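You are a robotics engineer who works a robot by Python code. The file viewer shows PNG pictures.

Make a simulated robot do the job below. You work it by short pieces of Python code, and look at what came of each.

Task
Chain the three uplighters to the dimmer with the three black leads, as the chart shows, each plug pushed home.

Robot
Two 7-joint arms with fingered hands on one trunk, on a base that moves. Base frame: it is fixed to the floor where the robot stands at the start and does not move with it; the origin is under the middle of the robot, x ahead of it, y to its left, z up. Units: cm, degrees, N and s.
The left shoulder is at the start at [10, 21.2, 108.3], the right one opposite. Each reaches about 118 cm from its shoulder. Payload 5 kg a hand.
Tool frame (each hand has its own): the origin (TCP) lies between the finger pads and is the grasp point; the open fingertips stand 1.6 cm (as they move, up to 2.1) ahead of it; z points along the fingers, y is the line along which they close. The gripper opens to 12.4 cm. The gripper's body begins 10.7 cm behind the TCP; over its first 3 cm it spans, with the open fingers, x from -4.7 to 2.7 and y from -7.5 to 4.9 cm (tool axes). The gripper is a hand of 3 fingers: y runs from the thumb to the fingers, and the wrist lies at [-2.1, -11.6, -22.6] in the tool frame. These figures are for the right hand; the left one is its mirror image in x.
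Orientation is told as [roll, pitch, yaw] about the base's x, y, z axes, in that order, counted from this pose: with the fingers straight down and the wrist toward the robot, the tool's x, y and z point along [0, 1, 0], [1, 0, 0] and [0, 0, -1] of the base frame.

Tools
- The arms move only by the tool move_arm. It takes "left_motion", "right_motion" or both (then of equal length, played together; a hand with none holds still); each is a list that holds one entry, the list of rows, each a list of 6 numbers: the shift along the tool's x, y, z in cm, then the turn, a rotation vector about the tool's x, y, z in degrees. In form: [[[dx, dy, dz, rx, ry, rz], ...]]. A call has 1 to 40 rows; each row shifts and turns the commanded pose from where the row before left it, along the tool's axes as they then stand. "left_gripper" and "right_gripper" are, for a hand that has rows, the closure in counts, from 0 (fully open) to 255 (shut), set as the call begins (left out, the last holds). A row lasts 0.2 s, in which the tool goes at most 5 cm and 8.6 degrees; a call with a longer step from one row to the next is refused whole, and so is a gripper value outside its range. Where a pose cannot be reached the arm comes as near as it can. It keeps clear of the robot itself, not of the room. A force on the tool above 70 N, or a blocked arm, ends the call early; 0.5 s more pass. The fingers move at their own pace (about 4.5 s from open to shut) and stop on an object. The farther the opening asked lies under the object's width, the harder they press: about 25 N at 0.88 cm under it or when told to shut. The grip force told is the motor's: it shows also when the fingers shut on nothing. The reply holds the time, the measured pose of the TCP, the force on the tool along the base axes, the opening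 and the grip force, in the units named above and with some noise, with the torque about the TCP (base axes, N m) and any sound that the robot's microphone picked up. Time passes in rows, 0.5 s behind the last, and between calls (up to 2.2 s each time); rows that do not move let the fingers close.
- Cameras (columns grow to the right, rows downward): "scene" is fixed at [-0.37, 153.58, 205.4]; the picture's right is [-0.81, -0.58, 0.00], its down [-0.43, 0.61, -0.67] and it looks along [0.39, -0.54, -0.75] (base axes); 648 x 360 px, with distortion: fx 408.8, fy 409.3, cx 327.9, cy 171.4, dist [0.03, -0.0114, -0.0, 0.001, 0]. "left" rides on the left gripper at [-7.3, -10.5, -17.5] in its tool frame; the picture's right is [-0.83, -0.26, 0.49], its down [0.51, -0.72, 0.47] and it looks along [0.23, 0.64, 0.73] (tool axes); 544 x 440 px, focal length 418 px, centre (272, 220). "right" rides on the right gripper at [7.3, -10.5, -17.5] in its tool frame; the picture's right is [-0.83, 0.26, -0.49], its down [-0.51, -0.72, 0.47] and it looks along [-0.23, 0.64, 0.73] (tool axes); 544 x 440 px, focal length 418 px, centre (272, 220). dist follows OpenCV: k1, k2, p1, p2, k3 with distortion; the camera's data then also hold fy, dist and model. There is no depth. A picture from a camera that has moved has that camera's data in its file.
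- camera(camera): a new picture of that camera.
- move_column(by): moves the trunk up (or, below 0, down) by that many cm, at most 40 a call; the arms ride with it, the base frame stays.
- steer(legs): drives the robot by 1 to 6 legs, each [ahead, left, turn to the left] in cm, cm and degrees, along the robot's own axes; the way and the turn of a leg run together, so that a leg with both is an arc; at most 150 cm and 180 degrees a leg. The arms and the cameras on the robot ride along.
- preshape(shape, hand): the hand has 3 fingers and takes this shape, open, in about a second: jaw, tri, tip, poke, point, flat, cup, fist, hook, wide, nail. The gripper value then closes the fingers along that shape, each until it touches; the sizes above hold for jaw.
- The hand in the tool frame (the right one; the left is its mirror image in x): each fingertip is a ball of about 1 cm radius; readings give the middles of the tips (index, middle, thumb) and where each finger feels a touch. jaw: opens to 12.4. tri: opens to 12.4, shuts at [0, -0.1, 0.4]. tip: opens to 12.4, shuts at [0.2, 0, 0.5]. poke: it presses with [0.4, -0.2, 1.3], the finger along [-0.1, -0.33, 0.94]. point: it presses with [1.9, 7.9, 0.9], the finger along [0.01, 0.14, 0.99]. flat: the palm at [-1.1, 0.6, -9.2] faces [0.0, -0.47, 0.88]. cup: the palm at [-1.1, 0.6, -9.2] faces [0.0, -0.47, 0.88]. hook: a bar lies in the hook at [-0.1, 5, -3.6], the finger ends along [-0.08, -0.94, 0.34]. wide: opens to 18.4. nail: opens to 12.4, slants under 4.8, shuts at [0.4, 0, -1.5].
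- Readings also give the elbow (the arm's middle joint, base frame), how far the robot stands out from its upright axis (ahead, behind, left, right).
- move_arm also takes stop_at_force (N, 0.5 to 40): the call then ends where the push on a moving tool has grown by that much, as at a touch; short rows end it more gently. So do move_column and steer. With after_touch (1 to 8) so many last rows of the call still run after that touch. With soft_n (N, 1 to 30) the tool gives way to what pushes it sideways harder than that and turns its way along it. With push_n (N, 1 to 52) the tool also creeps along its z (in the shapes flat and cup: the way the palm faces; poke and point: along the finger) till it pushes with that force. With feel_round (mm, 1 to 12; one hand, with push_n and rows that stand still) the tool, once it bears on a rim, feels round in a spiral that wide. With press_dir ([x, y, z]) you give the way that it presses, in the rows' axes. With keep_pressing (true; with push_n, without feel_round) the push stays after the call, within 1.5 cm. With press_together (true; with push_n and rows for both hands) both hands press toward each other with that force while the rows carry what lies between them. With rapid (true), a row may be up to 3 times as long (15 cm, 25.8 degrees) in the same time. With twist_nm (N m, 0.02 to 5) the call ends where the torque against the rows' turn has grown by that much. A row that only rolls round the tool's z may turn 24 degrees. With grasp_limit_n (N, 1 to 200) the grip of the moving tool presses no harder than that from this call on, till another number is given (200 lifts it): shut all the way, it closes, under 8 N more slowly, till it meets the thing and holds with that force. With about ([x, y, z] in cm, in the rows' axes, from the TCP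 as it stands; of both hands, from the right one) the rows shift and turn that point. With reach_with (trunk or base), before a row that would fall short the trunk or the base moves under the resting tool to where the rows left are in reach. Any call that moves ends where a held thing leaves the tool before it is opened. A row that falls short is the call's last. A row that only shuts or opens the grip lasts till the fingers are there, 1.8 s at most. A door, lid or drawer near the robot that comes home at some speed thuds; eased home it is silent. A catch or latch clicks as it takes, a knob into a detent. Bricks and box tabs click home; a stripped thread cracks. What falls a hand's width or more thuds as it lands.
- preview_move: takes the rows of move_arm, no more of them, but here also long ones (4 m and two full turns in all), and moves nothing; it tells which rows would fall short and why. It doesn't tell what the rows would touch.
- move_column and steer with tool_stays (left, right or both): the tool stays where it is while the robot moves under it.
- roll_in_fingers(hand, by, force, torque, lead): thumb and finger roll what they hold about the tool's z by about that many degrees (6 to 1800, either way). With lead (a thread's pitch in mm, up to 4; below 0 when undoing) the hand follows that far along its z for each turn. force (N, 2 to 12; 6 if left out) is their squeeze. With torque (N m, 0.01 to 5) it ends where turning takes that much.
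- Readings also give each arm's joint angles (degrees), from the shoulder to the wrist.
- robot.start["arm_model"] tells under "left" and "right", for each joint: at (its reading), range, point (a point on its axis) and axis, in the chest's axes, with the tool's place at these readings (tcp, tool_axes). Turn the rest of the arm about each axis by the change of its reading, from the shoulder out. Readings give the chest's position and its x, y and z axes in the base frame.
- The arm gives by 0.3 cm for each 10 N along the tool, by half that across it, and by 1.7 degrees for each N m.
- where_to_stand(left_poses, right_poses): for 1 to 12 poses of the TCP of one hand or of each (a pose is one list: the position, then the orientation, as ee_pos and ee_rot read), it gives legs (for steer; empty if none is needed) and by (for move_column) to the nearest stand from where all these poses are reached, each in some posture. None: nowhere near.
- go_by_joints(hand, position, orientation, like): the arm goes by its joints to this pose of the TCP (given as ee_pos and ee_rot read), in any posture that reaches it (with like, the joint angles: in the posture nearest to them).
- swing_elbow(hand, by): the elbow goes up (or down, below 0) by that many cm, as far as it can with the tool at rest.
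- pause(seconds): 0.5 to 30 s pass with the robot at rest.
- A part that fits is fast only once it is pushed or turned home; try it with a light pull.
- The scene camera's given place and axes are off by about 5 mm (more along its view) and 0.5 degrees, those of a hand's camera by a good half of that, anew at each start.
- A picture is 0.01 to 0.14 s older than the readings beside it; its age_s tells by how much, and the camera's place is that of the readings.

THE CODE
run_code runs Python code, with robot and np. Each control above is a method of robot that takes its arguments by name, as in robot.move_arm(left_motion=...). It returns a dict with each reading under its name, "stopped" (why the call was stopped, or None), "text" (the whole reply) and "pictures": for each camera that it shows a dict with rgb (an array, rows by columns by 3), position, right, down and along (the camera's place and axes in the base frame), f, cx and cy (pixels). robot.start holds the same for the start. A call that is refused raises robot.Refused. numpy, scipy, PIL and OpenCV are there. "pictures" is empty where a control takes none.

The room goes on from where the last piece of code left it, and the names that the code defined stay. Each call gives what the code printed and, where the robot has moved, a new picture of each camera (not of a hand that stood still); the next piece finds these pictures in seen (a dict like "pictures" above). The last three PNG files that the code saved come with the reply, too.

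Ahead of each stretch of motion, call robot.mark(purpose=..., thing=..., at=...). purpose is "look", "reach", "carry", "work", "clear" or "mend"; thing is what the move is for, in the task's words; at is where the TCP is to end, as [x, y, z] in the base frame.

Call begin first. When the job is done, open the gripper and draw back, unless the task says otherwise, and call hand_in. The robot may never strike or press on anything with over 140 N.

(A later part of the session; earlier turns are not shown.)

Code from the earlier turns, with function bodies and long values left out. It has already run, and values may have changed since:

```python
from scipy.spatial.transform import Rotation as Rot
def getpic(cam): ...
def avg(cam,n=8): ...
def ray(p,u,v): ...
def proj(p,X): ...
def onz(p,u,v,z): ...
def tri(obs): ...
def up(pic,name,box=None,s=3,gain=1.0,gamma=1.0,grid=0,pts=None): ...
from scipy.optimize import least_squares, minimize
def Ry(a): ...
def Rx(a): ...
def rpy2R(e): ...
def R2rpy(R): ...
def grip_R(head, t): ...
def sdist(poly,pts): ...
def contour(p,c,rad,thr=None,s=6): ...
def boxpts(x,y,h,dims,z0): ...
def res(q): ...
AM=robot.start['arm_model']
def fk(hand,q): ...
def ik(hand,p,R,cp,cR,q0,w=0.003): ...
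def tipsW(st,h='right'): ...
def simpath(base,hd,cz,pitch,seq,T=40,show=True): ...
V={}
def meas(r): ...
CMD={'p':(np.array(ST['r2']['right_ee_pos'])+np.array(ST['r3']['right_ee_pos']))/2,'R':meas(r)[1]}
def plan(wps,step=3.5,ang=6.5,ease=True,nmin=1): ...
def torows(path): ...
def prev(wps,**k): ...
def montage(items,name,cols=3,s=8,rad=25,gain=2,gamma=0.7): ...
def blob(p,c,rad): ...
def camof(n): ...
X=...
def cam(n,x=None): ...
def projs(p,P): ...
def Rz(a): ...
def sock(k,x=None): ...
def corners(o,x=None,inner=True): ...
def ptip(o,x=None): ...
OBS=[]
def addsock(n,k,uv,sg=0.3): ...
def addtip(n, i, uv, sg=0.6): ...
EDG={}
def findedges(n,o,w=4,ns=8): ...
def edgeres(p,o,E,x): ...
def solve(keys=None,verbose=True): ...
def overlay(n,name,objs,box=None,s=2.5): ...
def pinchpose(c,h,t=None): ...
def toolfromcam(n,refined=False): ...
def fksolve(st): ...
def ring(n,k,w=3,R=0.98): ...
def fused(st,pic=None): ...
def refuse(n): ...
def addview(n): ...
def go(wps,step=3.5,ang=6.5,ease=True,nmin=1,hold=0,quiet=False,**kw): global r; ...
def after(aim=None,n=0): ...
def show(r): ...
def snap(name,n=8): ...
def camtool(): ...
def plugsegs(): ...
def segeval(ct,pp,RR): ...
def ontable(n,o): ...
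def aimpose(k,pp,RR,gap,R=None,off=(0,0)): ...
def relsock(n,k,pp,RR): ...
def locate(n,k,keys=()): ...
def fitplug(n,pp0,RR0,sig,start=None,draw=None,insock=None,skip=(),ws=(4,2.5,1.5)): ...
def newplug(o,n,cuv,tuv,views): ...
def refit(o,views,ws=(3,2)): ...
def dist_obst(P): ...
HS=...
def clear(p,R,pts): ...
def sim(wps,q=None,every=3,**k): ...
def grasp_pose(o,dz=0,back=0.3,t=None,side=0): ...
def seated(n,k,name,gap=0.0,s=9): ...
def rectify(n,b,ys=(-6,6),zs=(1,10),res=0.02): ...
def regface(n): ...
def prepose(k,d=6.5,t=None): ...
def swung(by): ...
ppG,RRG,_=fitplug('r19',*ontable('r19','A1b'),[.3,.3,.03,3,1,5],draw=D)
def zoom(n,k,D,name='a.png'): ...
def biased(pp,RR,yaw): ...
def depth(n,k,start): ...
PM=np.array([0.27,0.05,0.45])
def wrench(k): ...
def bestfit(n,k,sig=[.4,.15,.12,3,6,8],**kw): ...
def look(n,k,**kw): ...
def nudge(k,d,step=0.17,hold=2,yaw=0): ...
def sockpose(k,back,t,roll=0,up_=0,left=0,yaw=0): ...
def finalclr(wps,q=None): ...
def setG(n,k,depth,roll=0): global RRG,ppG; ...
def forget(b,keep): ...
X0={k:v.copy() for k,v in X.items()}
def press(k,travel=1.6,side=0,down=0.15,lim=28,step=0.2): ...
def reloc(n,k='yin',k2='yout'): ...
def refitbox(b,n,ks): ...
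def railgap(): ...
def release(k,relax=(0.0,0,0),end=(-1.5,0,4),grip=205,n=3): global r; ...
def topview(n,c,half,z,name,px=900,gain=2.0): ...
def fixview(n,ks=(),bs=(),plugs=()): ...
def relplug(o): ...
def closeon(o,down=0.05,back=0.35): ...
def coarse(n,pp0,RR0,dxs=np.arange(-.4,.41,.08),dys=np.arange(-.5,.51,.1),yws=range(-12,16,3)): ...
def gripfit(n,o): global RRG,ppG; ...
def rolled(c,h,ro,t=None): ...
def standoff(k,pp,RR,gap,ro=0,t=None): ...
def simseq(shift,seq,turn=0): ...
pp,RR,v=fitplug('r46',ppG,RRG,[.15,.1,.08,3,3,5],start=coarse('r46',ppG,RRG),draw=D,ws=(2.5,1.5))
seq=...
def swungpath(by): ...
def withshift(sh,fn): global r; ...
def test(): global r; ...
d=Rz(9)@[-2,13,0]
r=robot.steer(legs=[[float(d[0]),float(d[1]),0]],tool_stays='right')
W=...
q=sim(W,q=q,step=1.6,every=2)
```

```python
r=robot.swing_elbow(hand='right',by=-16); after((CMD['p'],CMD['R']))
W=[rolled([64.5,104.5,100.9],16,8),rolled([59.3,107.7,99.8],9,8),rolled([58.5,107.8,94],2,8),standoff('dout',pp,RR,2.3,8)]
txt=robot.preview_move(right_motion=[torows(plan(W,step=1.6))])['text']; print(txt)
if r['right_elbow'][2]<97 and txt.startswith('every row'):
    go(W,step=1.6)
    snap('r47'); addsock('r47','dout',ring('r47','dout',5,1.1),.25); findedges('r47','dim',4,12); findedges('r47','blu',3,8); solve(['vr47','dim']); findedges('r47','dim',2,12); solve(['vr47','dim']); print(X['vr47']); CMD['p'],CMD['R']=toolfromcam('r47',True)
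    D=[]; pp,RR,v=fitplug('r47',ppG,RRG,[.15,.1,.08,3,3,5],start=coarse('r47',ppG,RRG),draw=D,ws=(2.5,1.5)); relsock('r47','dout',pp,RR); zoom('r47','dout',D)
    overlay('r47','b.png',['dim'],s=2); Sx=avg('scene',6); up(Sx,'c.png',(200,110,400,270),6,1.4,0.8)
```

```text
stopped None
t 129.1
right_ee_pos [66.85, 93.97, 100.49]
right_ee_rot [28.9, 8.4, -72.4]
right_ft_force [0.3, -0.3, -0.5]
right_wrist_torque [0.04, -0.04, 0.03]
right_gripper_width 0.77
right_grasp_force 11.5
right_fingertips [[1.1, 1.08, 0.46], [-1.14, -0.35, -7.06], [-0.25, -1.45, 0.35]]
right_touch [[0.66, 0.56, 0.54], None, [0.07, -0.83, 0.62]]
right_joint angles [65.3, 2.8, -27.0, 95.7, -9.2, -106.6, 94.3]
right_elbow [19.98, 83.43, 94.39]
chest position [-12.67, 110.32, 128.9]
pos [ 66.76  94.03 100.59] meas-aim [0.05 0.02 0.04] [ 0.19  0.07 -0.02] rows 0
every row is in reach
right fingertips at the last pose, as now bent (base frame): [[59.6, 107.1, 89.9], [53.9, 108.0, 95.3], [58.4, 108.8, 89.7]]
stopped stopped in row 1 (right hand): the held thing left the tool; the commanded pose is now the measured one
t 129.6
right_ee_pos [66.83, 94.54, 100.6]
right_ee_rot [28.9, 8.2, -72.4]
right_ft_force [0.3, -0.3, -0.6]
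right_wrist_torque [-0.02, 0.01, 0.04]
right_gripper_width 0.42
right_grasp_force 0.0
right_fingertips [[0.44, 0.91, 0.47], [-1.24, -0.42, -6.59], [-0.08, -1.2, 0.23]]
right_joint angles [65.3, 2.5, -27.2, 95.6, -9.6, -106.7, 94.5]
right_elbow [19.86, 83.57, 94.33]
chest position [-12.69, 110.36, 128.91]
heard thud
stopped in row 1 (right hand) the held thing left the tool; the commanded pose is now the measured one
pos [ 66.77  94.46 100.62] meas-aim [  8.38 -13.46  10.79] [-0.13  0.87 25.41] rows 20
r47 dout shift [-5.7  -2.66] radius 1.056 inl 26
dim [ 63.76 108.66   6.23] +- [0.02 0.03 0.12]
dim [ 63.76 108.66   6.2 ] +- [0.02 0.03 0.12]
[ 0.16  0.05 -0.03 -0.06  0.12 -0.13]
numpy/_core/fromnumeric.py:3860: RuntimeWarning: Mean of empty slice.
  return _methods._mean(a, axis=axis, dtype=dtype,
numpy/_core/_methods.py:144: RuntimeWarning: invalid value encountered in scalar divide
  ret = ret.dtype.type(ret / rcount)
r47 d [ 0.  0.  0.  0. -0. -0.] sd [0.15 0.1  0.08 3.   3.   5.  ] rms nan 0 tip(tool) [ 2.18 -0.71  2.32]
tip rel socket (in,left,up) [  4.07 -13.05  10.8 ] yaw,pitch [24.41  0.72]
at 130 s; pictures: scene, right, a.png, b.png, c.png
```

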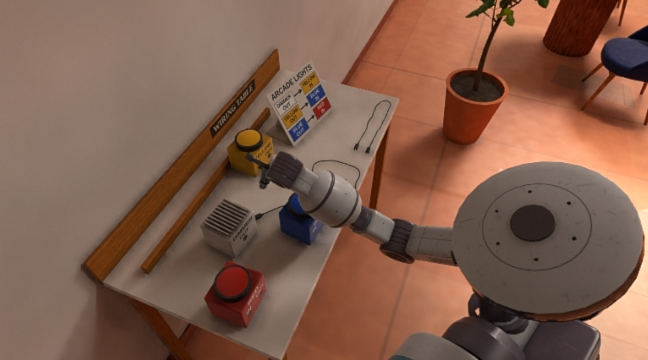

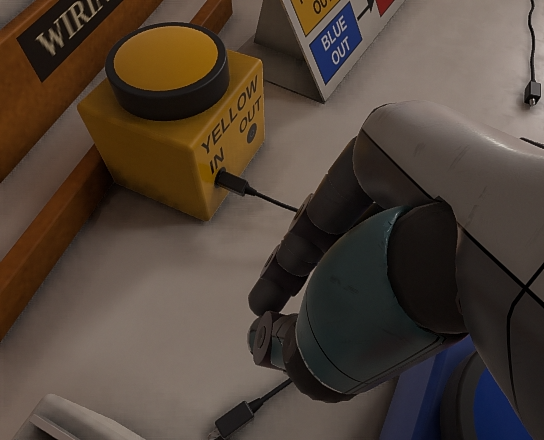

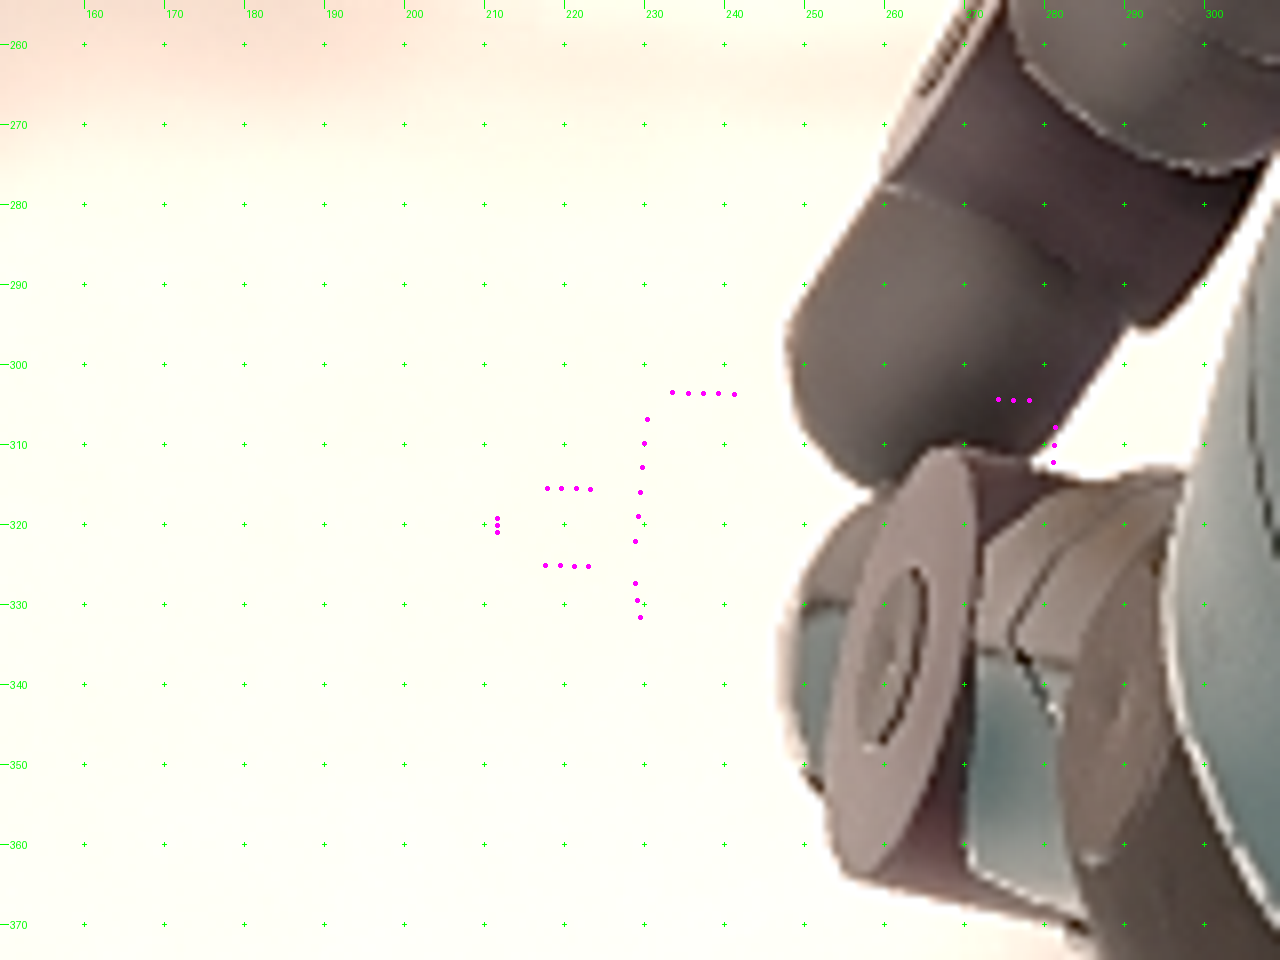

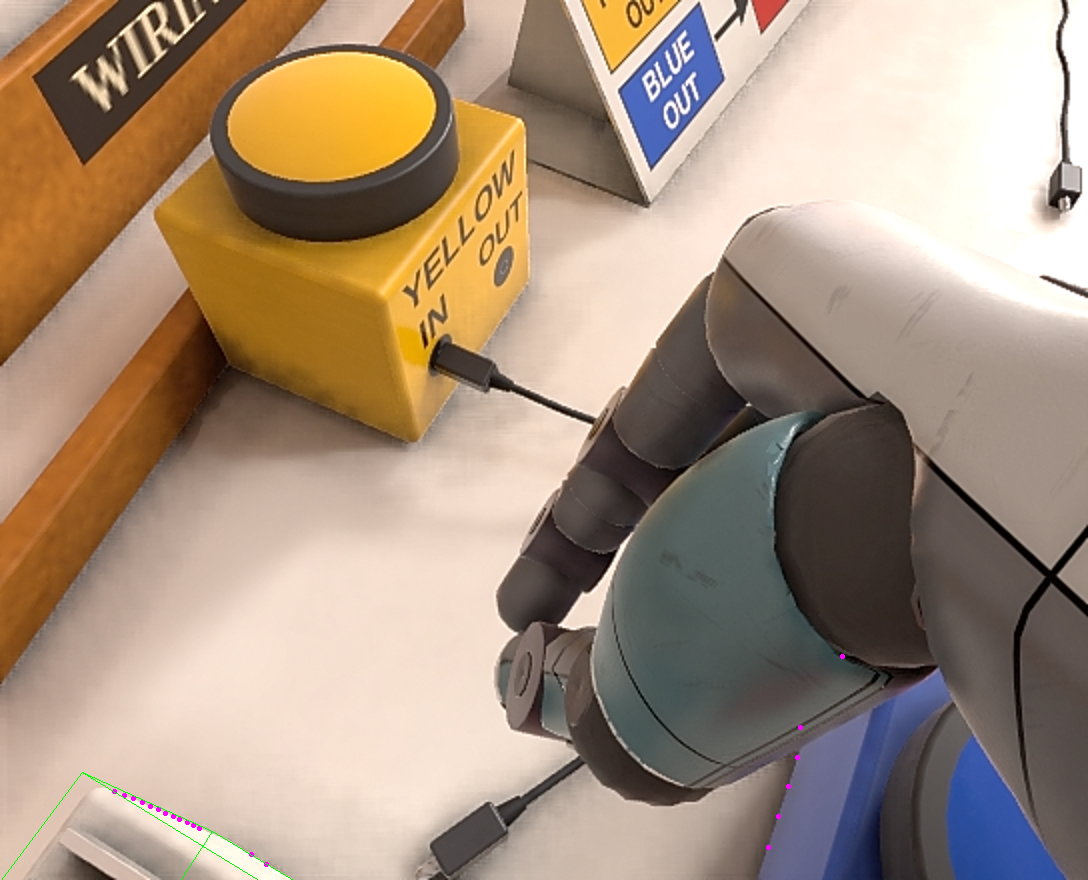

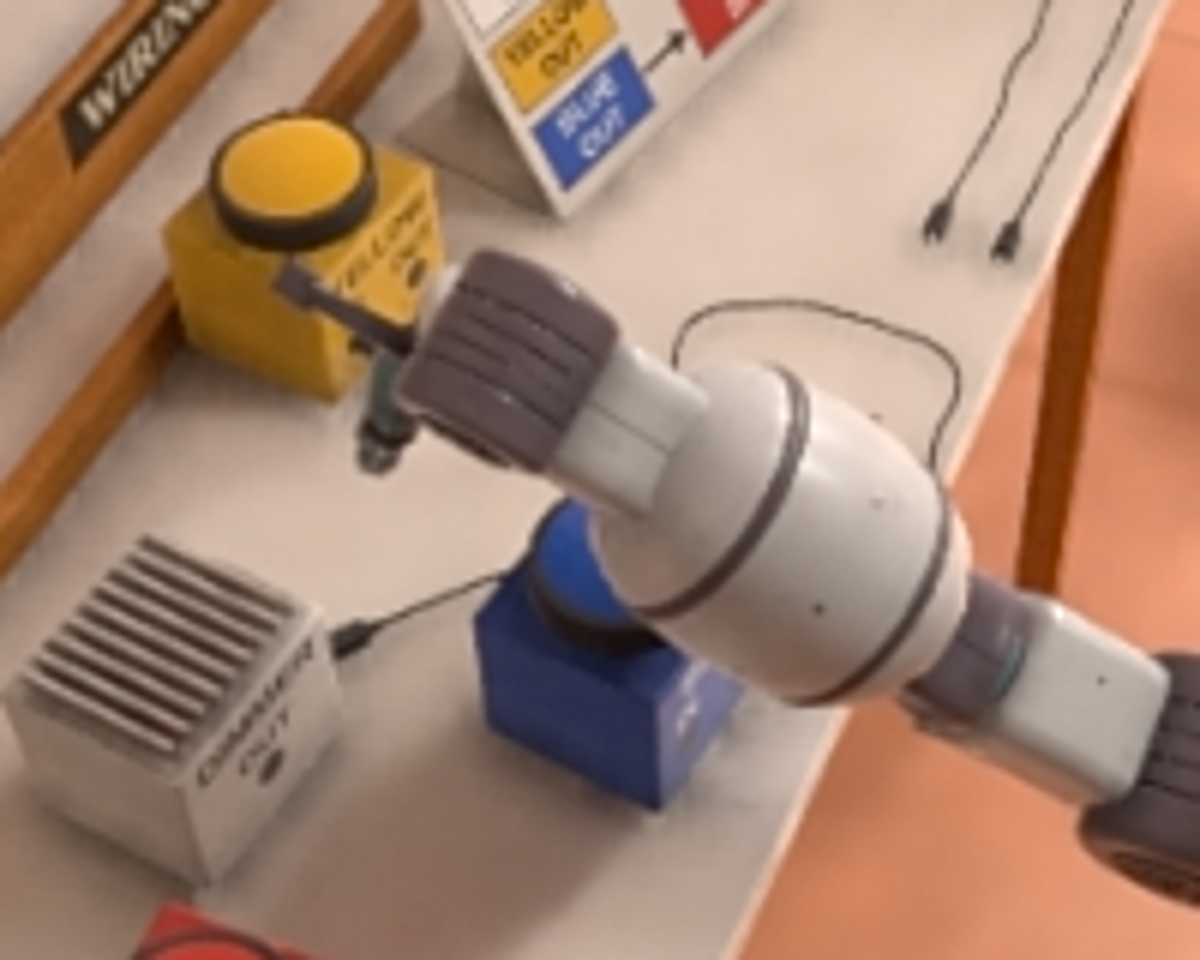

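```python
OBS[:]=[o for o in OBS if o[0]!='r47']; [EDG.pop(k) for k in list(EDG) if k[0]=='r47']; X['dim']=X0['dim'].copy()
fixview('r47',['yout'],['yel'])
newplug('A2d','r47',(234.5,419),(211,437),['r47']); overlay('r47','a.png',['A2d','dim'],(120,340,320,440),6)
print('tip rel dimmer',(ptip('A2d')-[*X['dim'][:2],0])@Rz(X['dim'][2]))
def gpose(o,dz=0,back=0.35,t=None,side=0,roll=4,yaw=-4):
    x,y,h=X[o]; R=Rz(h)@Rx(roll)@Rz(yaw)@pinchpose([0,0,0],0,t)[1]
    return np.array([x,y,X['zt'][0]+1.3+dz])+Rz(h)@[-back,side,0]-R@np.array([0.2,0.0,0.4]),R
W=[gpose('A2d',9,back=1.2),gpose('A2d',1.5,back=0.7),gpose('A2d',0)]
sim(W,step=1.8,every=2)
p,R=gpose('A2d',0); tp=np.array([[.2,2.2,.5],[0,-2.25,.5]])@R.T+p; print(tp,dist_obst(tp))
```

```text
r47 yout shift [ 1.62 -0.69] radius 1.091 inl 49
view [-0.07  0.03 -0.   -0.04 -0.09 -0.04]
A2d [67.84 98.52 66.7 ] inl 13 23
tip rel dimmer [ 4.12 -8.55 85.67]
0 [ 67.  95. 101.] [  65.    3.  -27.   96.   -8. -105.   93.] e0.0 elb [20. 83. 95.] clr 5.1 fore0.6 blu | fing 5.6 2 dim
2 [ 67.  96. 100.] [  64.    5.  -27.   97.   -3. -100.   86.] e0.0 elb [19. 81. 94.] clr 4.9 fore0.6 blu | fing 4.5 2 dim
4 [67. 96. 98.] [ 63.   8. -27.  97.   5. -93.  78.] e0.0 elb [17. 79. 93.] clr 4.7 fore0.6 blu | fing 3.4 2 dim
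6 [67. 97. 96.] [ 62.  10. -27.  96.  13. -86.  68.] e0.0 elb [16. 77. 93.] clr 4.5 hand blu | fing 3.0 2 dim
8 [67. 97. 94.] [ 61.  11. -28.  95.  16. -82.  64.] e0.0 elb [15. 77. 92.] clr 2.7 hand blu | fing 2.8 2 dim
10 [67. 97. 90.] [ 59.  11. -28.  93.  15. -78.  64.] e0.0 elb [14. 77. 91.] clr 0.2 hand blu | fing 2.7 2 dim
12 [67. 98. 87.] [ 57.  11. -29.  91.  14. -75.  64.] e0.0 elb [13. 77. 91.] clr -2.7 hand blu | fing 2.4 2 dim
13 [68. 98. 87.] [ 57.  11. -29.  91.  13. -74.  64.] e0.0 elb [13. 77. 90.] clr -3.2 hand blu | fing 2.2 2 dim
[[69.59 97.1  86.06]
 [65.71 99.27 86.29]] {'yel': array([16.23, 20.51]), 'dim': array([5.66, 3.08]), 'blu': array([11.82,  8.16]), 'red': array([25.39, 21.95]), 'table': array([1.06, 1.29]), 'chart': array([34.49, 37.8 ])}
at 130 s; pictures: a.png
```

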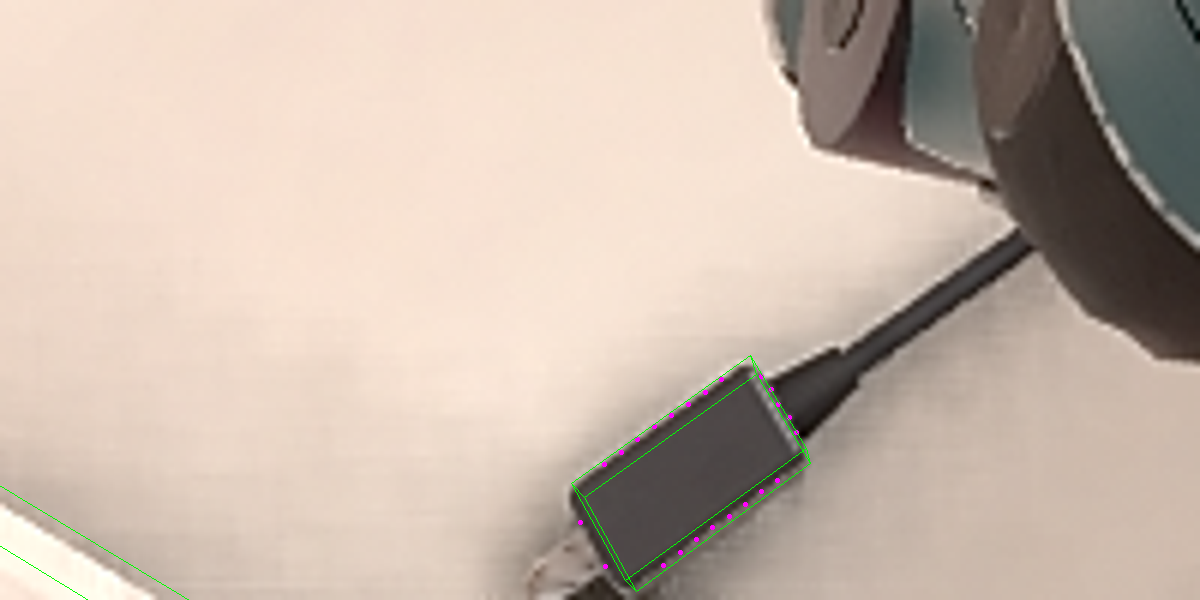

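```python
th=np.linspace(0,6.28,24); cB=np.array([*X['blu'][:2],0])+Rz(X['blu'][2])@[5.95,0,0]
up(V['r4'],'a.png',(20,70,240,200),5,1.8,0.8,0,np.r_[projs(cam('r4'),cB+np.c_[5.3*np.cos(th),5.3*np.sin(th),98.5+0*th]),projs(cam('r4'),cB+[0,0,99])])
for t in(8,12,16,20):
    for ro in(4,8):
        W=[gpose('A2d',9,back=1.2,t=t,roll=ro),gpose('A2d',0,t=t,roll=ro)]; p,R=W[-1]
        D_=dist_obst(HS[:,:3]@R.T+p); print(t,ro,finalclr(W),(D_['blu']-HS[:,3])[8:12],'dim',(D_['dim']-HS[:,3]).min().round(1))
```

```text
8 4 q [ 66.   8. -38.  84.   6. -89.  60.] e0.0 elb [19. 79. 95.] wr [ 56.  99. 109.] min -1.0 fore0.6 blu low -0.0 [3.65 3.47 1.89 2.55] dim 0.9
8 8 q [ 67.   7. -37.  82.   9. -91.  58.] e0.0 elb [20. 80. 96.] wr [ 57.  98. 110.] min -1.6 fore0.6 blu low -0.1 [4.32 4.21 2.64 3.29] dim 1.1
12 4 q [ 64.   9. -36.  85.   7. -87.  61.] e0.0 elb [18. 79. 94.] wr [ 55.  98. 109.] min -1.2 fore0.4 blu low -0.0 [3.25 2.96 0.93 1.65] dim 1.4
12 8 q [ 65.   8. -35.  83.  10. -89.  59.] e0.0 elb [19. 79. 95.] wr [ 57.  97. 110.] min -1.2 fore0.6 blu low -0.1 [3.91 3.69 1.71 2.4 ] dim 1.5
16 4 q [ 63.  10. -35.  87.   9. -84.  62.] e0.0 elb [17. 78. 93.] wr [ 54.  96. 108.] min -1.5 fore0.4 blu low -0.0 [ 2.84  2.44 -0.02  0.82] dim 1.8
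16 8 q [ 64.   8. -33.  85.  11. -87.  60.] e0.0 elb [18. 79. 94.] wr [ 56.  96. 109.] min -1.2 fore0.4 blu low -0.1 [3.5  3.16 0.79 1.55] dim 1.9
20 4 q [ 61.  10. -33.  88.  10. -82.  62.] e0.0 elb [16. 78. 92.] wr [ 54.  95. 108.] min -1.6 fore0.4 blu low -0.1 [ 2.44  1.91 -0.95  0.09] dim 2.1
20 8 q [ 62.   9. -31.  86.  12. -84.  61.] e0.0 elb [17. 79. 93.] wr [ 55.  95. 109.] min -1.6 fore0.4 blu low -0.1 [ 3.08  2.61 -0.12  0.75] dim 2.2
at 130 s; pictures: a.png
```

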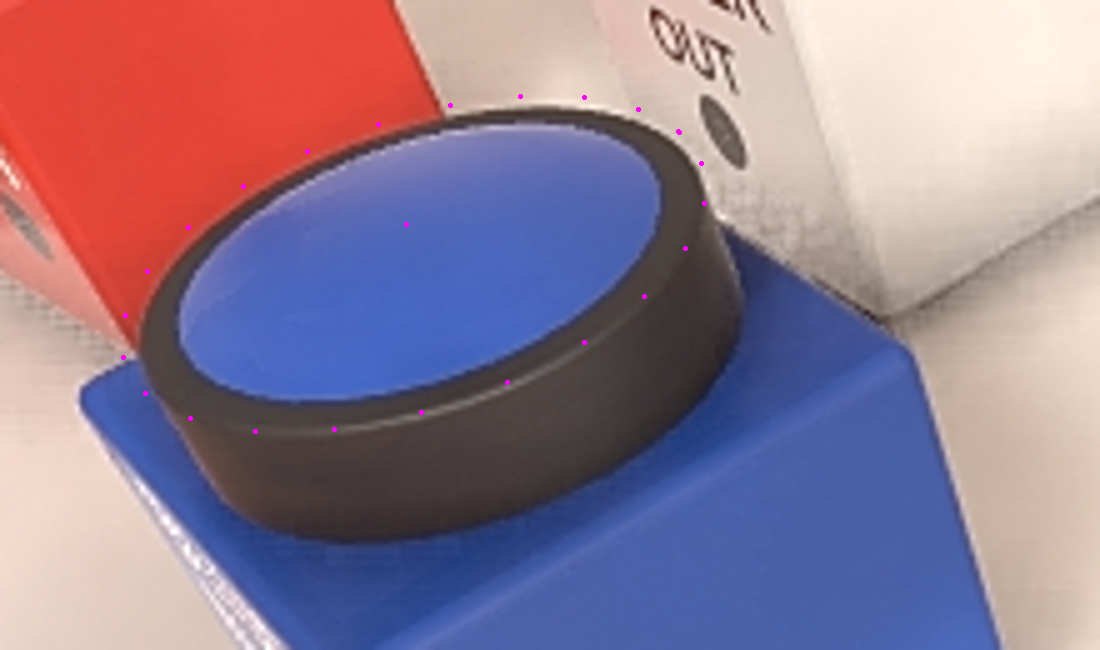

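```python
def nominal(o,**k):
    p,R=gpose(o,0.12,**k); return R.T@(np.array([*X[o][:2],X['zt'][0]+.665])-p),R.T@Rz(X[o][2])
for by in(13,):
  for t,ro2 in((12,8),(12,16)):
    q=swung(by); ppN,RRN=nominal('A2d',t=t,roll=5)
    W=[gpose('A2d',9,back=1.2,t=t,roll=5),gpose('A2d',0,t=t,roll=5),gpose('A2d',5,back=0.8,t=t,roll=5),rolled([66.5,98.5,99.5],52,6,t),rolled([63,104,101],28,ro2,t),rolled([59.3,107.7,99.6],8,ro2,t),rolled([58.6,107.9,94],2,ro2,t),standoff('dout',ppN,RRN,2.0,ro2,t),standoff('dout',ppN,RRN,-.4,ro2,t),sockpose('dout',4.2,30,3,up_=.3,yaw=4)]
    print(by,t,ro2); sim(W,q=q,step=2,every=3)
```

```text
13 12 8
0 [ 67.  95. 101.] [  85.   23.  -59.   95.   24. -102.  123.] e0.0 elb [ 24.  68. 108.] clr 8.0 hand blu | fing 5.6 2 dim
3 [67. 96. 99.] [ 87.  24. -62.  94.  29. -96. 108.] e0.0 elb [ 24.  67. 109.] clr 8.0 hand blu | fing 4.2 2 dim
6 [67. 97. 97.] [ 88.  25. -65.  91.  34. -88.  90.] e0.0 elb [ 24.  66. 110.] clr 7.2 hand blu | fing 3.1 2 dim
9 [67. 98. 92.] [ 87.  24. -68.  88.  34. -83.  83.] e0.0 elb [ 24.  67. 109.] clr 4.0 hand dim | fing 1.8 7 dim
12 [68. 98. 87.] [ 84.  23. -70.  85.  32. -79.  84.] e0.0 elb [ 23.  68. 107.] clr 1.1 hand blu | fing 1.5 7 dim
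15 [67. 98. 93.] [ 87.  24. -68.  88.  34. -84.  85.] e0.0 elb [ 24.  67. 110.] clr 4.7 hand dim | fing 1.9 7 dim
18 [67. 98. 99.] [ 91.  22. -65.  90.  36. -94.  91.] e0.0 elb [ 26.  68. 112.] clr 9.5 hand blu | fing 2.3 2 dim
21 [ 64. 101. 101.] [  91.   17.  -64.   91.   33. -108.  107.] e0.0 elb [ 28.  72. 112.] clr 11.3 hand blu | fing 2.3 0 dim
24 [ 61. 106. 101.] [ 100.   13.  -78.   89.   48. -115.  137.] e0.0 elb [ 31.  75. 118.] clr 12.4 hand dim | fing 3.1 1 dim
27 [ 58. 108.  98.] [ 103.   10.  -86.   87.   58. -115.  156.] e0.0 elb [ 32.  77. 120.] clr 10.0 hand dim | fing 3.8 2 dim
30 [ 59. 108.  91.] [  99.    9.  -89.   83.   55. -112.  158.] e0.0 elb [ 31.  78. 117.] clr 5.0 hand dim | fing 3.6 2 dim
33 [ 61. 108.  90.] [ 100.    8.  -91.   83.   50. -107.  159.] e0.0 elb [ 31.  79. 117.] clr 3.3 hand dim | fing 1.0 2 dim
36 [ 59. 108.  89.] [  99.   12.  -96.   94.   39. -106.  167.] e0.0 elb [ 30.  76. 116.] clr 3.7 hand red | fing 3.1 1 dim
13 12 16
0 [ 67.  95. 101.] [  85.   23.  -59.   95.   24. -102.  123.] e0.0 elb [ 24.  68. 108.] clr 8.0 hand blu | fing 5.6 2 dim
3 [ 67.  96. 100.] [ 87.  24. -62.  94.  29. -96. 108.] e0.0 elb [ 24.  67. 109.] clr 8.1 hand blu | fing 4.2 2 dim
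6 [67. 97. 97.] [ 88.  25. -65.  91.  34. -88.  90.] e0.0 elb [ 24.  66. 110.] clr 7.2 hand blu | fing 3.1 2 dim
9 [67. 98. 92.] [ 87.  24. -68.  88.  34. -83.  83.] e0.0 elb [ 24.  67. 109.] clr 4.1 hand dim | fing 1.9 7 dim
12 [68. 98. 87.] [ 84.  23. -70.  85.  32. -79.  84.] e0.0 elb [ 23.  68. 107.] clr 1.1 hand blu | fing 1.5 7 dim
15 [67. 98. 93.] [ 87.  24. -68.  88.  34. -84.  84.] e0.0 elb [ 24.  67. 109.] clr 4.6 hand dim | fing 1.9 7 dim
18 [67. 98. 99.] [ 91.  22. -65.  90.  36. -94.  91.] e0.0 elb [ 25.  68. 112.] clr 9.5 hand blu | fing 2.3 2 dim
21 [ 65. 101. 101.] [  91.   18.  -62.   89.   37. -106.  105.] e0.0 elb [ 27.  71. 112.] clr 11.1 hand blu | fing 2.4 0 dim
24 [ 61. 106. 101.] [  93.   13.  -65.   89.   43. -115.  128.] e0.0 elb [ 29.  74. 113.] clr 12.0 hand blu | fing 2.8 1 dim
27 [ 59. 108.  99.] [  97.   12.  -76.   89.   54. -115.  151.] e0.0 elb [ 30.  75. 116.] clr 10.9 hand blu | fing 3.8 1 dim
30 [ 58. 108.  92.] [  93.   12.  -78.   86.   52. -112.  155.] e0.0 elb [ 29.  76. 113.] clr 5.9 hand dim | fing 2.9 4 blu
33 [ 61. 108.  90.] [  94.   10.  -81.   82.   48. -108.  153.] e0.0 elb [ 30.  78. 113.] clr 2.9 hand dim | fing 0.9 2 dim
36 [ 60. 108.  90.] [  94.   12.  -89.   92.   34. -109.  161.] e0.0 elb [ 29.  76. 112.] clr 4.0 hand red | fing 2.6 1 dim
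37 [ 59. 108.  89.] [  94.   12.  -90.   94.   32. -109.  163.] e0.0 elb [ 29.  76. 112.] clr 3.7 hand red | fing 3.1 1 dim
at 130 s; pictures: none, as the robot has not moved
```

```python
G=dict(t=10,roll=5)
robot.mark(purpose='mend',thing='fallen plug of the second black lead',at=[float(a) for a in gpose('A2d',0,**G)[0]])
r=robot.swing_elbow(hand='right',by=13); after((CMD['p'],CMD['R']))
W=[gpose('A2d',9,back=1.4,**G),gpose('A2d',2.0,back=1.1,**G)]; sim(W,step=2)
go(W,step=2,right_gripper=207)
fixview('r48',bs=['dim'],plugs=['A2d']); relplug('A2d'); overlay('r48','a.png',['A2d','dim'],(100,240,370,440),5)
```

```text
stopped None
t 131.3
right_ee_pos [66.82, 94.56, 100.6]
right_ee_rot [28.9, 8.2, -72.5]
right_ft_force [0.0, 0.6, 0.7]
right_wrist_torque [0.03, 0.0, 0.0]
right_gripper_width 0.0
right_grasp_force 3.4
right_fingertips [[0.39, 0.7, 0.53], [-1.27, -0.41, -6.51], [-0.01, -0.98, 0.27]]
right_joint angles [83.9, 22.3, -58.5, 95.7, 23.0, -103.2, 124.3]
right_elbow [23.82, 67.89, 106.99]
chest position [-12.69, 110.38, 128.91]
pos [ 66.77  94.54 100.66] meas-aim [-0.07 -0.01  0.06] [-0.11 -0.05 -0.11] rows 0
0 [ 67.  95. 101.] [  84.   22.  -59.   95.   24. -103.  122.] e0.0 elb [ 24.  68. 108.] clr 8.1 hand blu | fing 5.6 2 dim
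3 [ 67.  96. 100.] [ 87.  23. -62.  94.  28. -97. 108.] e0.0 elb [ 24.  67. 109.] clr 8.2 hand blu | fing 4.2 2 dim
6 [67. 97. 97.] [ 88.  24. -65.  91.  33. -90.  90.] e0.0 elb [ 24.  67. 110.] clr 7.5 hand blu | fing 3.2 2 dim
9 [67. 97. 93.] [ 88.  24. -68.  88.  35. -85.  82.] e0.0 elb [ 24.  67. 110.] clr 5.1 hand dim | fing 2.3 7 dim
12 [67. 97. 89.] [ 85.  23. -69.  86.  32. -82.  83.] e0.0 elb [ 24.  67. 108.] clr 2.2 hand dim | fing 2.0 7 dim
stopped None
t 134.3
right_ee_pos [67.26, 97.04, 88.52]
right_ee_rot [9.4, 3.9, -31.3]
right_ft_force [-0.1, -0.6, 0.6]
right_wrist_torque [0.01, -0.02, -0.02]
right_gripper_width 2.17
right_grasp_force 0.0
right_fingertips [[0.19, 2.21, 0.64], [-1.16, -0.4, -5.68], [-0.03, -2.29, 0.44]]
right_joint angles [85.2, 23.7, -69.1, 86.3, 32.6, -81.8, 82.8]
right_elbow [23.61, 66.9, 108.35]
chest position [-12.63, 110.43, 128.9]
pos [67.18 97.07 88.56] meas-aim [-0.11 -0.21 -0.11] [0.08 0.03 0.02] rows 13
view [ 0.06 -0.03  0.04  0.02  0.06  0.02]
A2d [67.85 98.37 66.36] inl 21 30
index [-1.54 -2.16  2.82] thumb [-1.19  2.31  3.28]
at 134 s; pictures: scene, right, a.png
```

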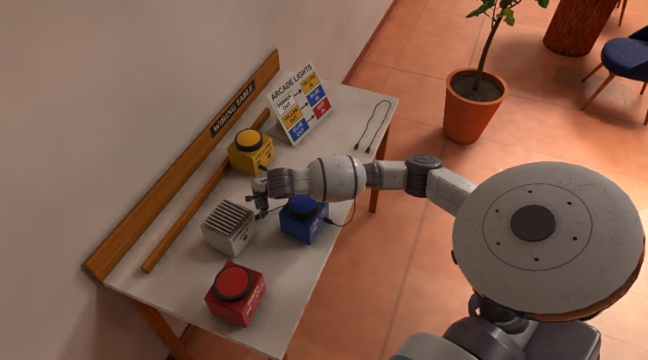

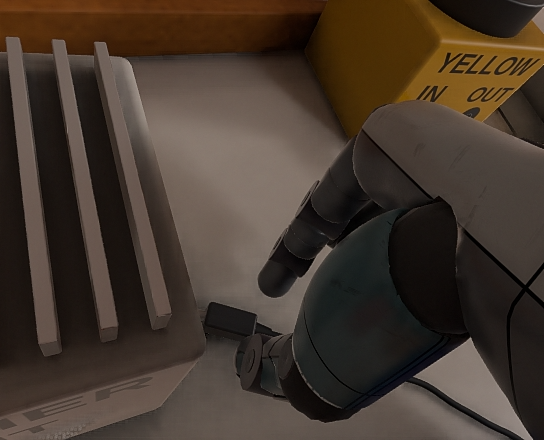

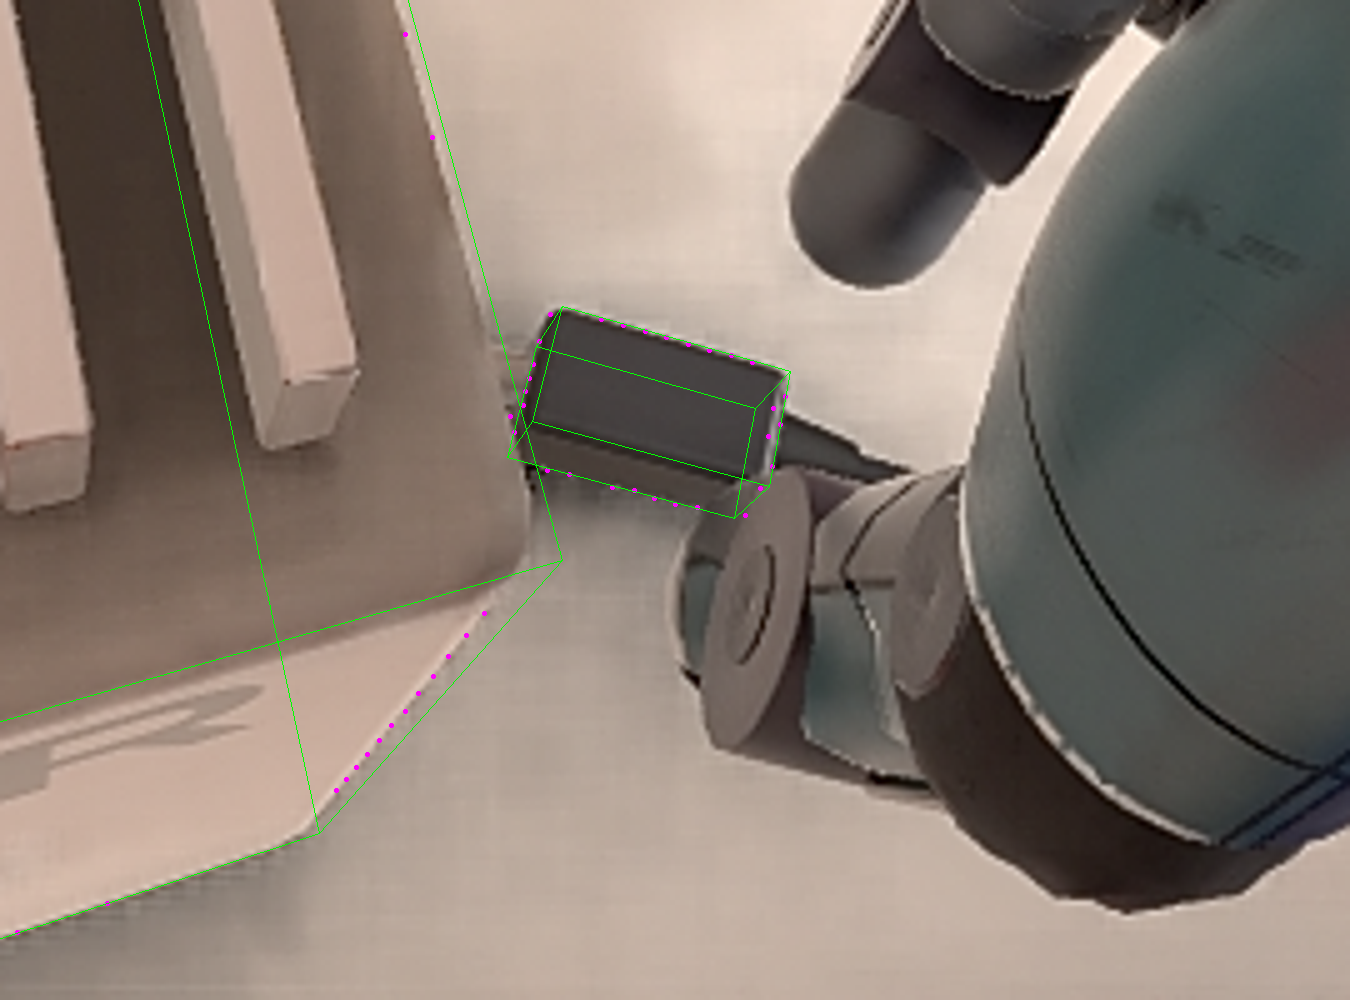

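```python
G=dict(t=10,roll=4)
go([gpose('A2d',0.9,back=.3,**G),gpose('A2d',-0.35,back=.3,**G)],step=0.17,ease=False,stop_at_force=2.5)
fixview('r49',bs=['dim'],plugs=['A2d']); relplug('A2d'); overlay('r49','a.png',['A2d'],(170,240,370,400),5)
```

```text
stopped stopped in row 16 (right hand): the force on the tool changed by as much as was asked; the commanded pose now lies on the row's line, as far along as the tool got
t 138.0
right_ee_pos [67.68, 98.2, 86.73]
right_ee_rot [9.5, 2.9, -31.6]
right_ft_force [1.0, -0.5, 0.3]
right_wrist_torque [0.01, 0.04, 0.03]
right_gripper_width 2.46
right_grasp_force 0.0
right_fingertips [[0.25, 2.09, 0.46], [-1.16, -0.4, -5.68], [-0.03, -2.29, 0.44]]
right_joint angles [84.8, 22.4, -70.4, 84.8, 30.7, -80.4, 84.2]
right_elbow [23.77, 68.22, 107.07]
chest position [-12.53, 110.46, 128.78]
stopped in row 16 (right hand) the force on the tool changed by as much as was asked; the commanded pose now lies on the row's line, as far along as the tool got
pos [67.7  98.14 86.75] meas-aim [0.09 0.27 0.43] [0.12 0.1  0.05] rows 16
view [ 0.01  0.01  0.02 -0.01  0.02 -0.02]
A2d [67.81 98.51 65.71] inl 10 16
index [-0.34 -2.15  1.2 ] thumb [-0.07  2.23  1.4 ]
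at 138 s; pictures: scene, right, a.png
```

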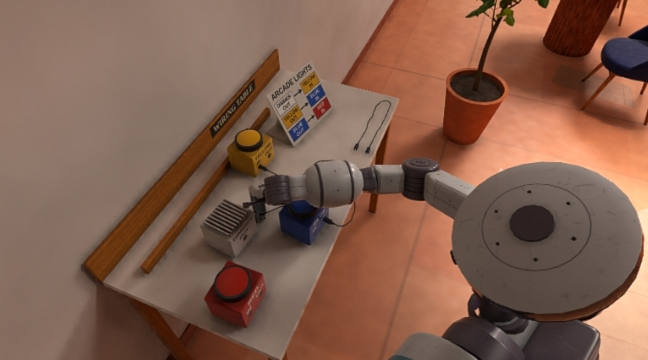

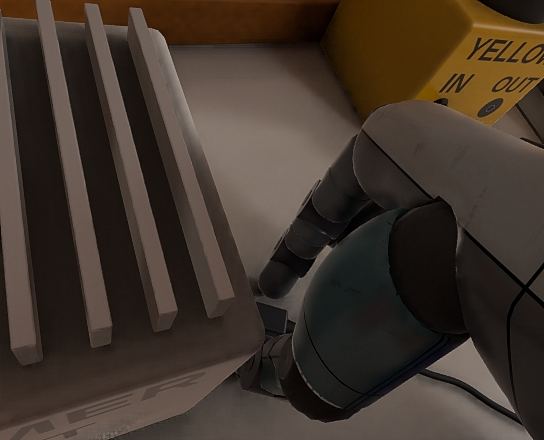

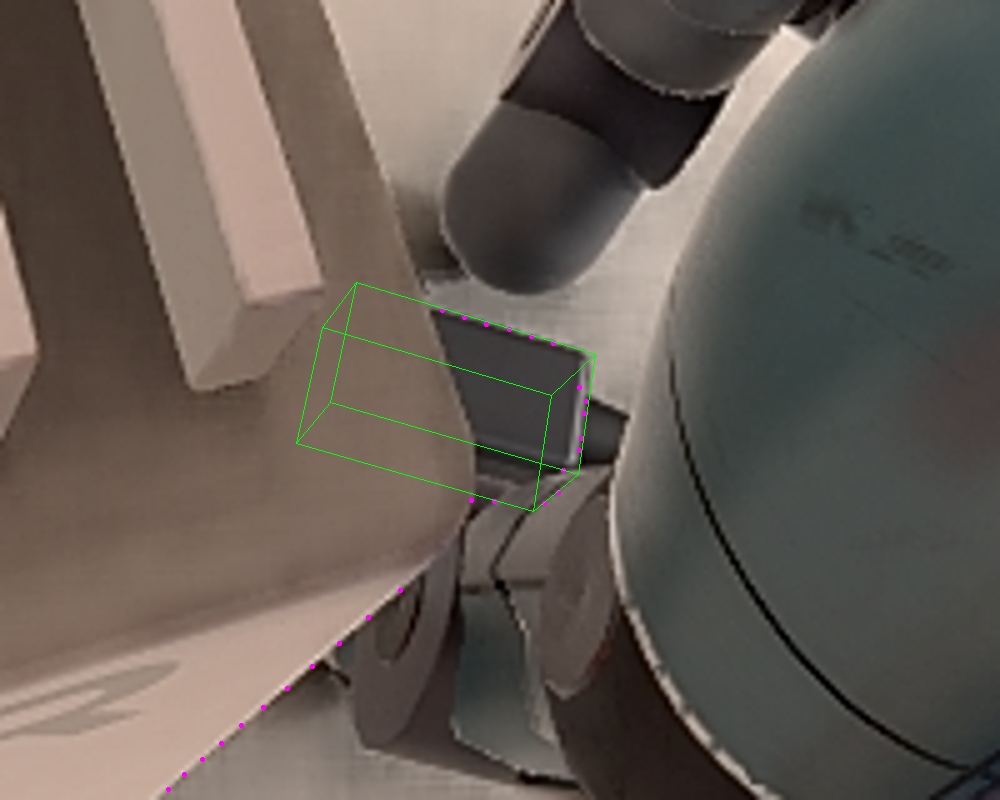

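```python
import inspect
print(PM, G, X['A2d'], X['pd'])
snap('r50')
up(V['r50'],'a.png',(0,0,544,440),2,2,0.7,0)
```

```text
[0.27 0.05 0.45] {'t': 10, 'roll': 4} [67.81 98.51 65.71] [2.63 1.31 1.33 0.93]
at 138 s; pictures: a.png
```

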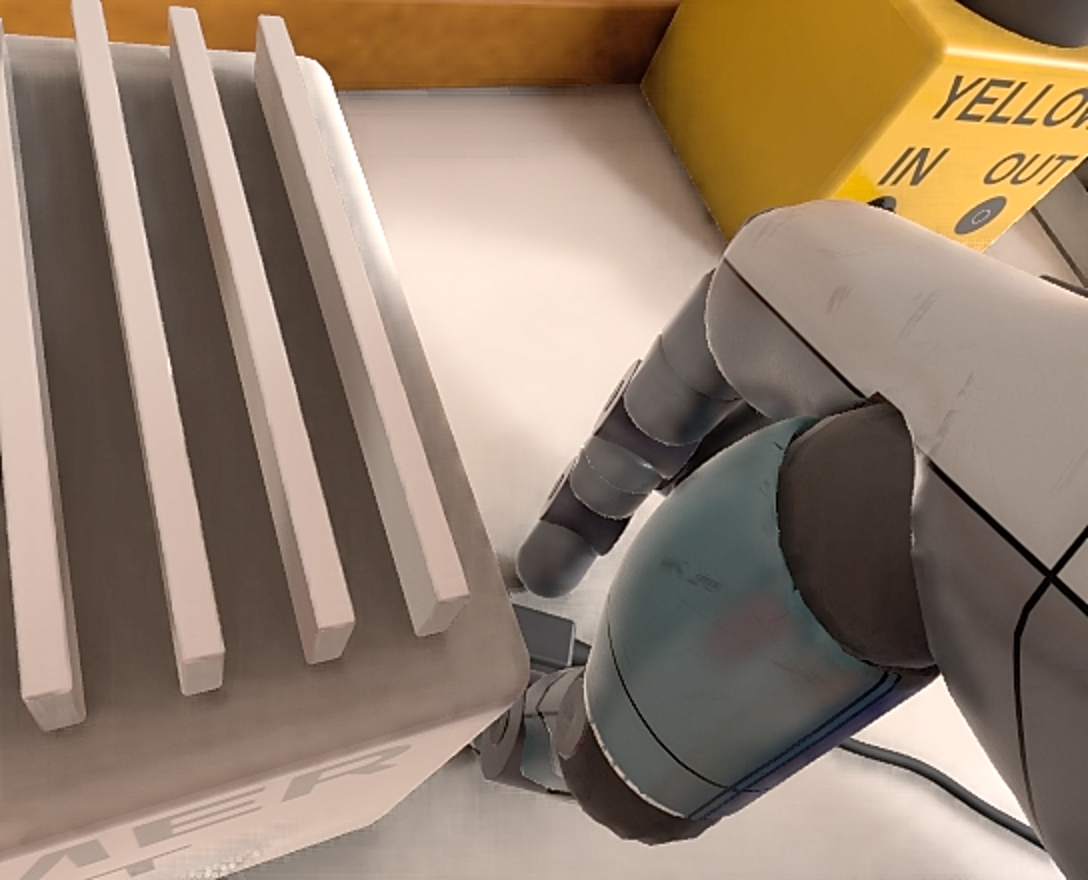

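```python
robot.mark(purpose='mend',thing='fallen plug of the first black lead',at=[float(x) for x in CMD['p']])
ppG,RRG=ontable('r49','A2d'); print(ppG, nominal('A2d',**G)[0])
p0,R0=CMD['p'].copy(),CMD['R'].copy()
r=robot.move_arm(right_motion=[[[0]*6]*5],right_gripper=255,grasp_limit_n=8); after((p0,R0),5)
print(r['text'])
snap('r51'); up(V['r51'],'a.png',(200,250,340,400),6,3,0.7,10)
```

```text
[ 0.21 -0.06  1.12] [ 0.42 -0.01  1.2 ]
stopped None
t 140.3
right_ee_pos [67.57, 98.22, 86.71]
right_ee_rot [9.5, 2.9, -31.6]
right_ft_force [0.4, -0.3, 0.0]
right_mean force [-0.06, 0.04, 0.04]
right_wrist_torque [-0.01, -0.02, -0.02]
right_gripper_width 1.27
right_grasp_force 8.1
right_fingertips [[0.3, 1.62, 0.42], [-1.22, -0.39, -7.0], [0.0, -1.37, 0.28]]
right_touch [[0.13, 0.88, 0.48], None, [0.03, -0.52, 0.33]]
right_joint angles [84.8, 22.4, -70.4, 84.9, 30.7, -80.5, 84.2]
right_elbow [23.77, 68.22, 107.07]
chest position [-12.54, 110.46, 128.78]
pos [67.6  98.19 86.74] meas-aim [-0.1   0.07  0.01] [ 0.01 -0.02  0.02] rows 5
t: 140.3
left_ee_pos: [43.8, 172.02, 142.17]
left_ee_rot: [0.0, -0.1, -8.9]
left_ft_force: [-0.1, 0.0, 0.4]
left_mean force: [-0.13, 0.01, 0.1]
left_wrist_torque: [0.0, 0.0, 0.0]
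left_gripper_width: 12.36
left_grasp_force: 0.1
left_shape: jaw
left_fingertips: [[-0.87, 7.06, 0.46], [1.56, 7.07, 0.5], [-0.01, -7.22, 0.24]]
left_joint angles: [43.3, 94.0, 24.8, 89.0, 93.7, -97.5, 0.7]
left_elbow: [1.42, 177.98, 133.66]
right_ee_pos: [67.57, 98.22, 86.71]
right_ee_rot: [9.5, 2.9, -31.6]
right_ft_force: [0.4, -0.3, 0.0]
right_mean force: [-0.06, 0.04, 0.04]
right_wrist_torque: [-0.01, -0.02, -0.02]
right_gripper_width: 1.27
right_grasp_force: 8.1
right_shape: tip
right_fingertips: [[0.3, 1.62, 0.42], [-1.22, -0.39, -7.0], [0.0, -1.37, 0.28]]
right_touch: [[0.13, 0.88, 0.48], -, [0.03, -0.52, 0.33]]
right_joint angles: [84.8, 22.4, -70.4, 84.9, 30.7, -80.5, 84.2]
right_elbow: [23.77, 68.22, 107.07]
right joints allow a turn about the tool's z of: [120.0, -160.0]
trunk travel left (down, up): [-47.1, 9.3]
robot x, y, heading: [-17.18, 111.1, -8.7]
stands out: [90.8, 26.0, 79.4, 45.3]
chest position: [-12.54, 110.46, 128.78]
chest axes: [[0.9064, -0.1414, -0.398], [0.1541, 0.988, 0.0], [0.3933, -0.0614, 0.9174]]
at 140 s; pictures: scene, right, a.png
```

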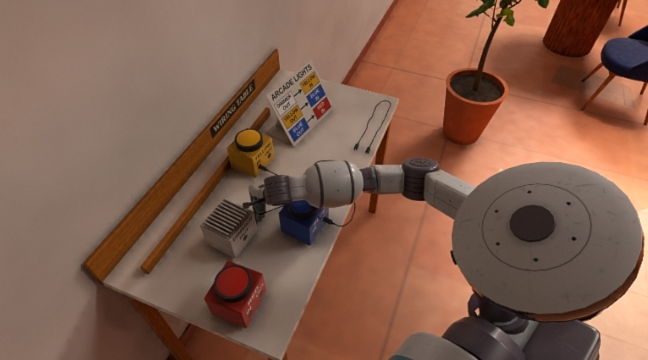

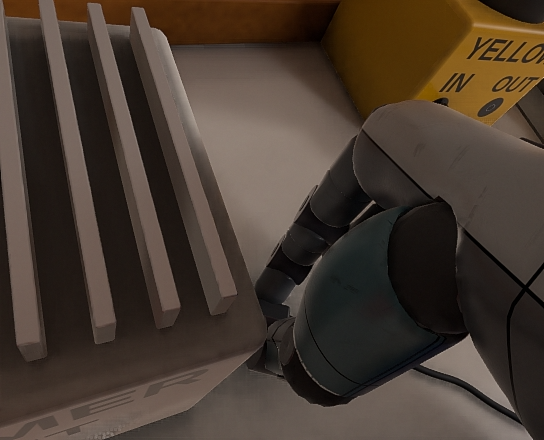

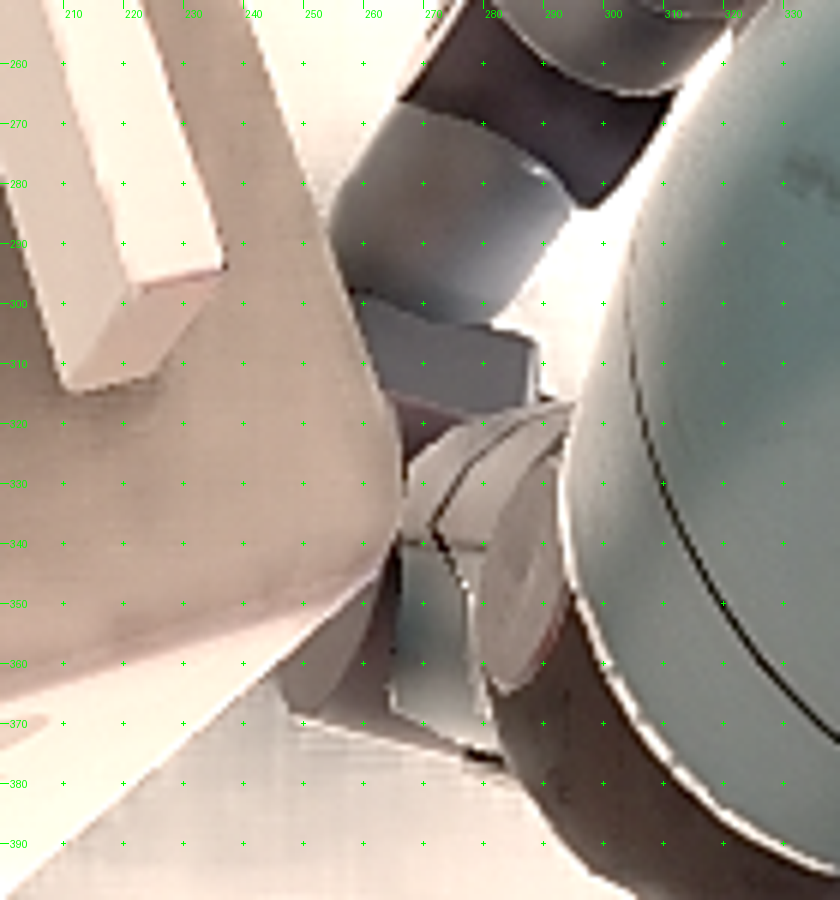

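```python
pp,RR=ppG+[0,.2,0],RRG
wps=[gpose('A2d',5,back=0.8,**G), rolled([66.5,98.5,99.5],52,6,10), rolled([63,104,101],28,8,10), rolled([59.3,107.7,99.6],8,8,10), rolled([58.6,107.9,94],2,8,10), standoff('dout',pp,RR,2.0,8,10)]
sim(wps,every=2); prev(wps)
```

```text
0 [68. 98. 88.] [ 85.  23. -70.  86.  31. -81.  84.] e0.0 elb [ 24.  68. 108.] clr 1.3 hand dim | fing 1.2 7 dim
2 [67. 98. 94.] [ 88.  23. -68.  89.  34. -88.  86.] e0.0 elb [ 25.  67. 110.] clr 5.2 hand dim | fing 1.9 7 dim
4 [ 66.  98. 100.] [ 92.  21. -65.  90.  36. -98.  92.] e0.0 elb [ 26.  68. 112.] clr 10.3 hand blu | fing 2.5 2 dim
6 [ 65. 101. 101.] [  92.   17.  -65.   90.   34. -108.  104.] e0.0 elb [ 28.  72. 112.] clr 11.4 hand blu | fing 2.4 0 dim
8 [ 62. 104. 101.] [  95.   13.  -69.   89.   38. -115.  120.] e0.0 elb [ 29.  75. 114.] clr 12.3 hand dim | fing 2.6 1 dim
10 [ 60. 107. 101.] [ 103.   12.  -82.   88.   54. -115.  142.] e0.0 elb [ 31.  76. 120.] clr 12.3 hand dim | fing 3.5 1 dim
12 [ 58. 108.  97.] [ 104.   10.  -87.   86.   59. -115.  155.] e0.0 elb [ 32.  77. 120.] clr 9.6 hand dim | fing 3.8 2 dim
14 [ 59. 108.  91.] [ 100.    8.  -89.   82.   57. -112.  157.] e0.0 elb [ 32.  79. 117.] clr 4.8 hand dim | fing 3.4 2 dim
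15 [ 59. 108.  90.] [ 100.    8.  -90.   81.   57. -111.  156.] e0.0 elb [ 32.  79. 117.] clr 3.9 hand dim | fing 3.1 2 dim
16 every row is in reach
right fingertips at the last pose, as now bent (base frame): [[59.5, 106.6, 89.4], [56.9, 107.8, 96.7], [59.3, 109.6, 89.9]]
at 140 s; pictures: scene
```

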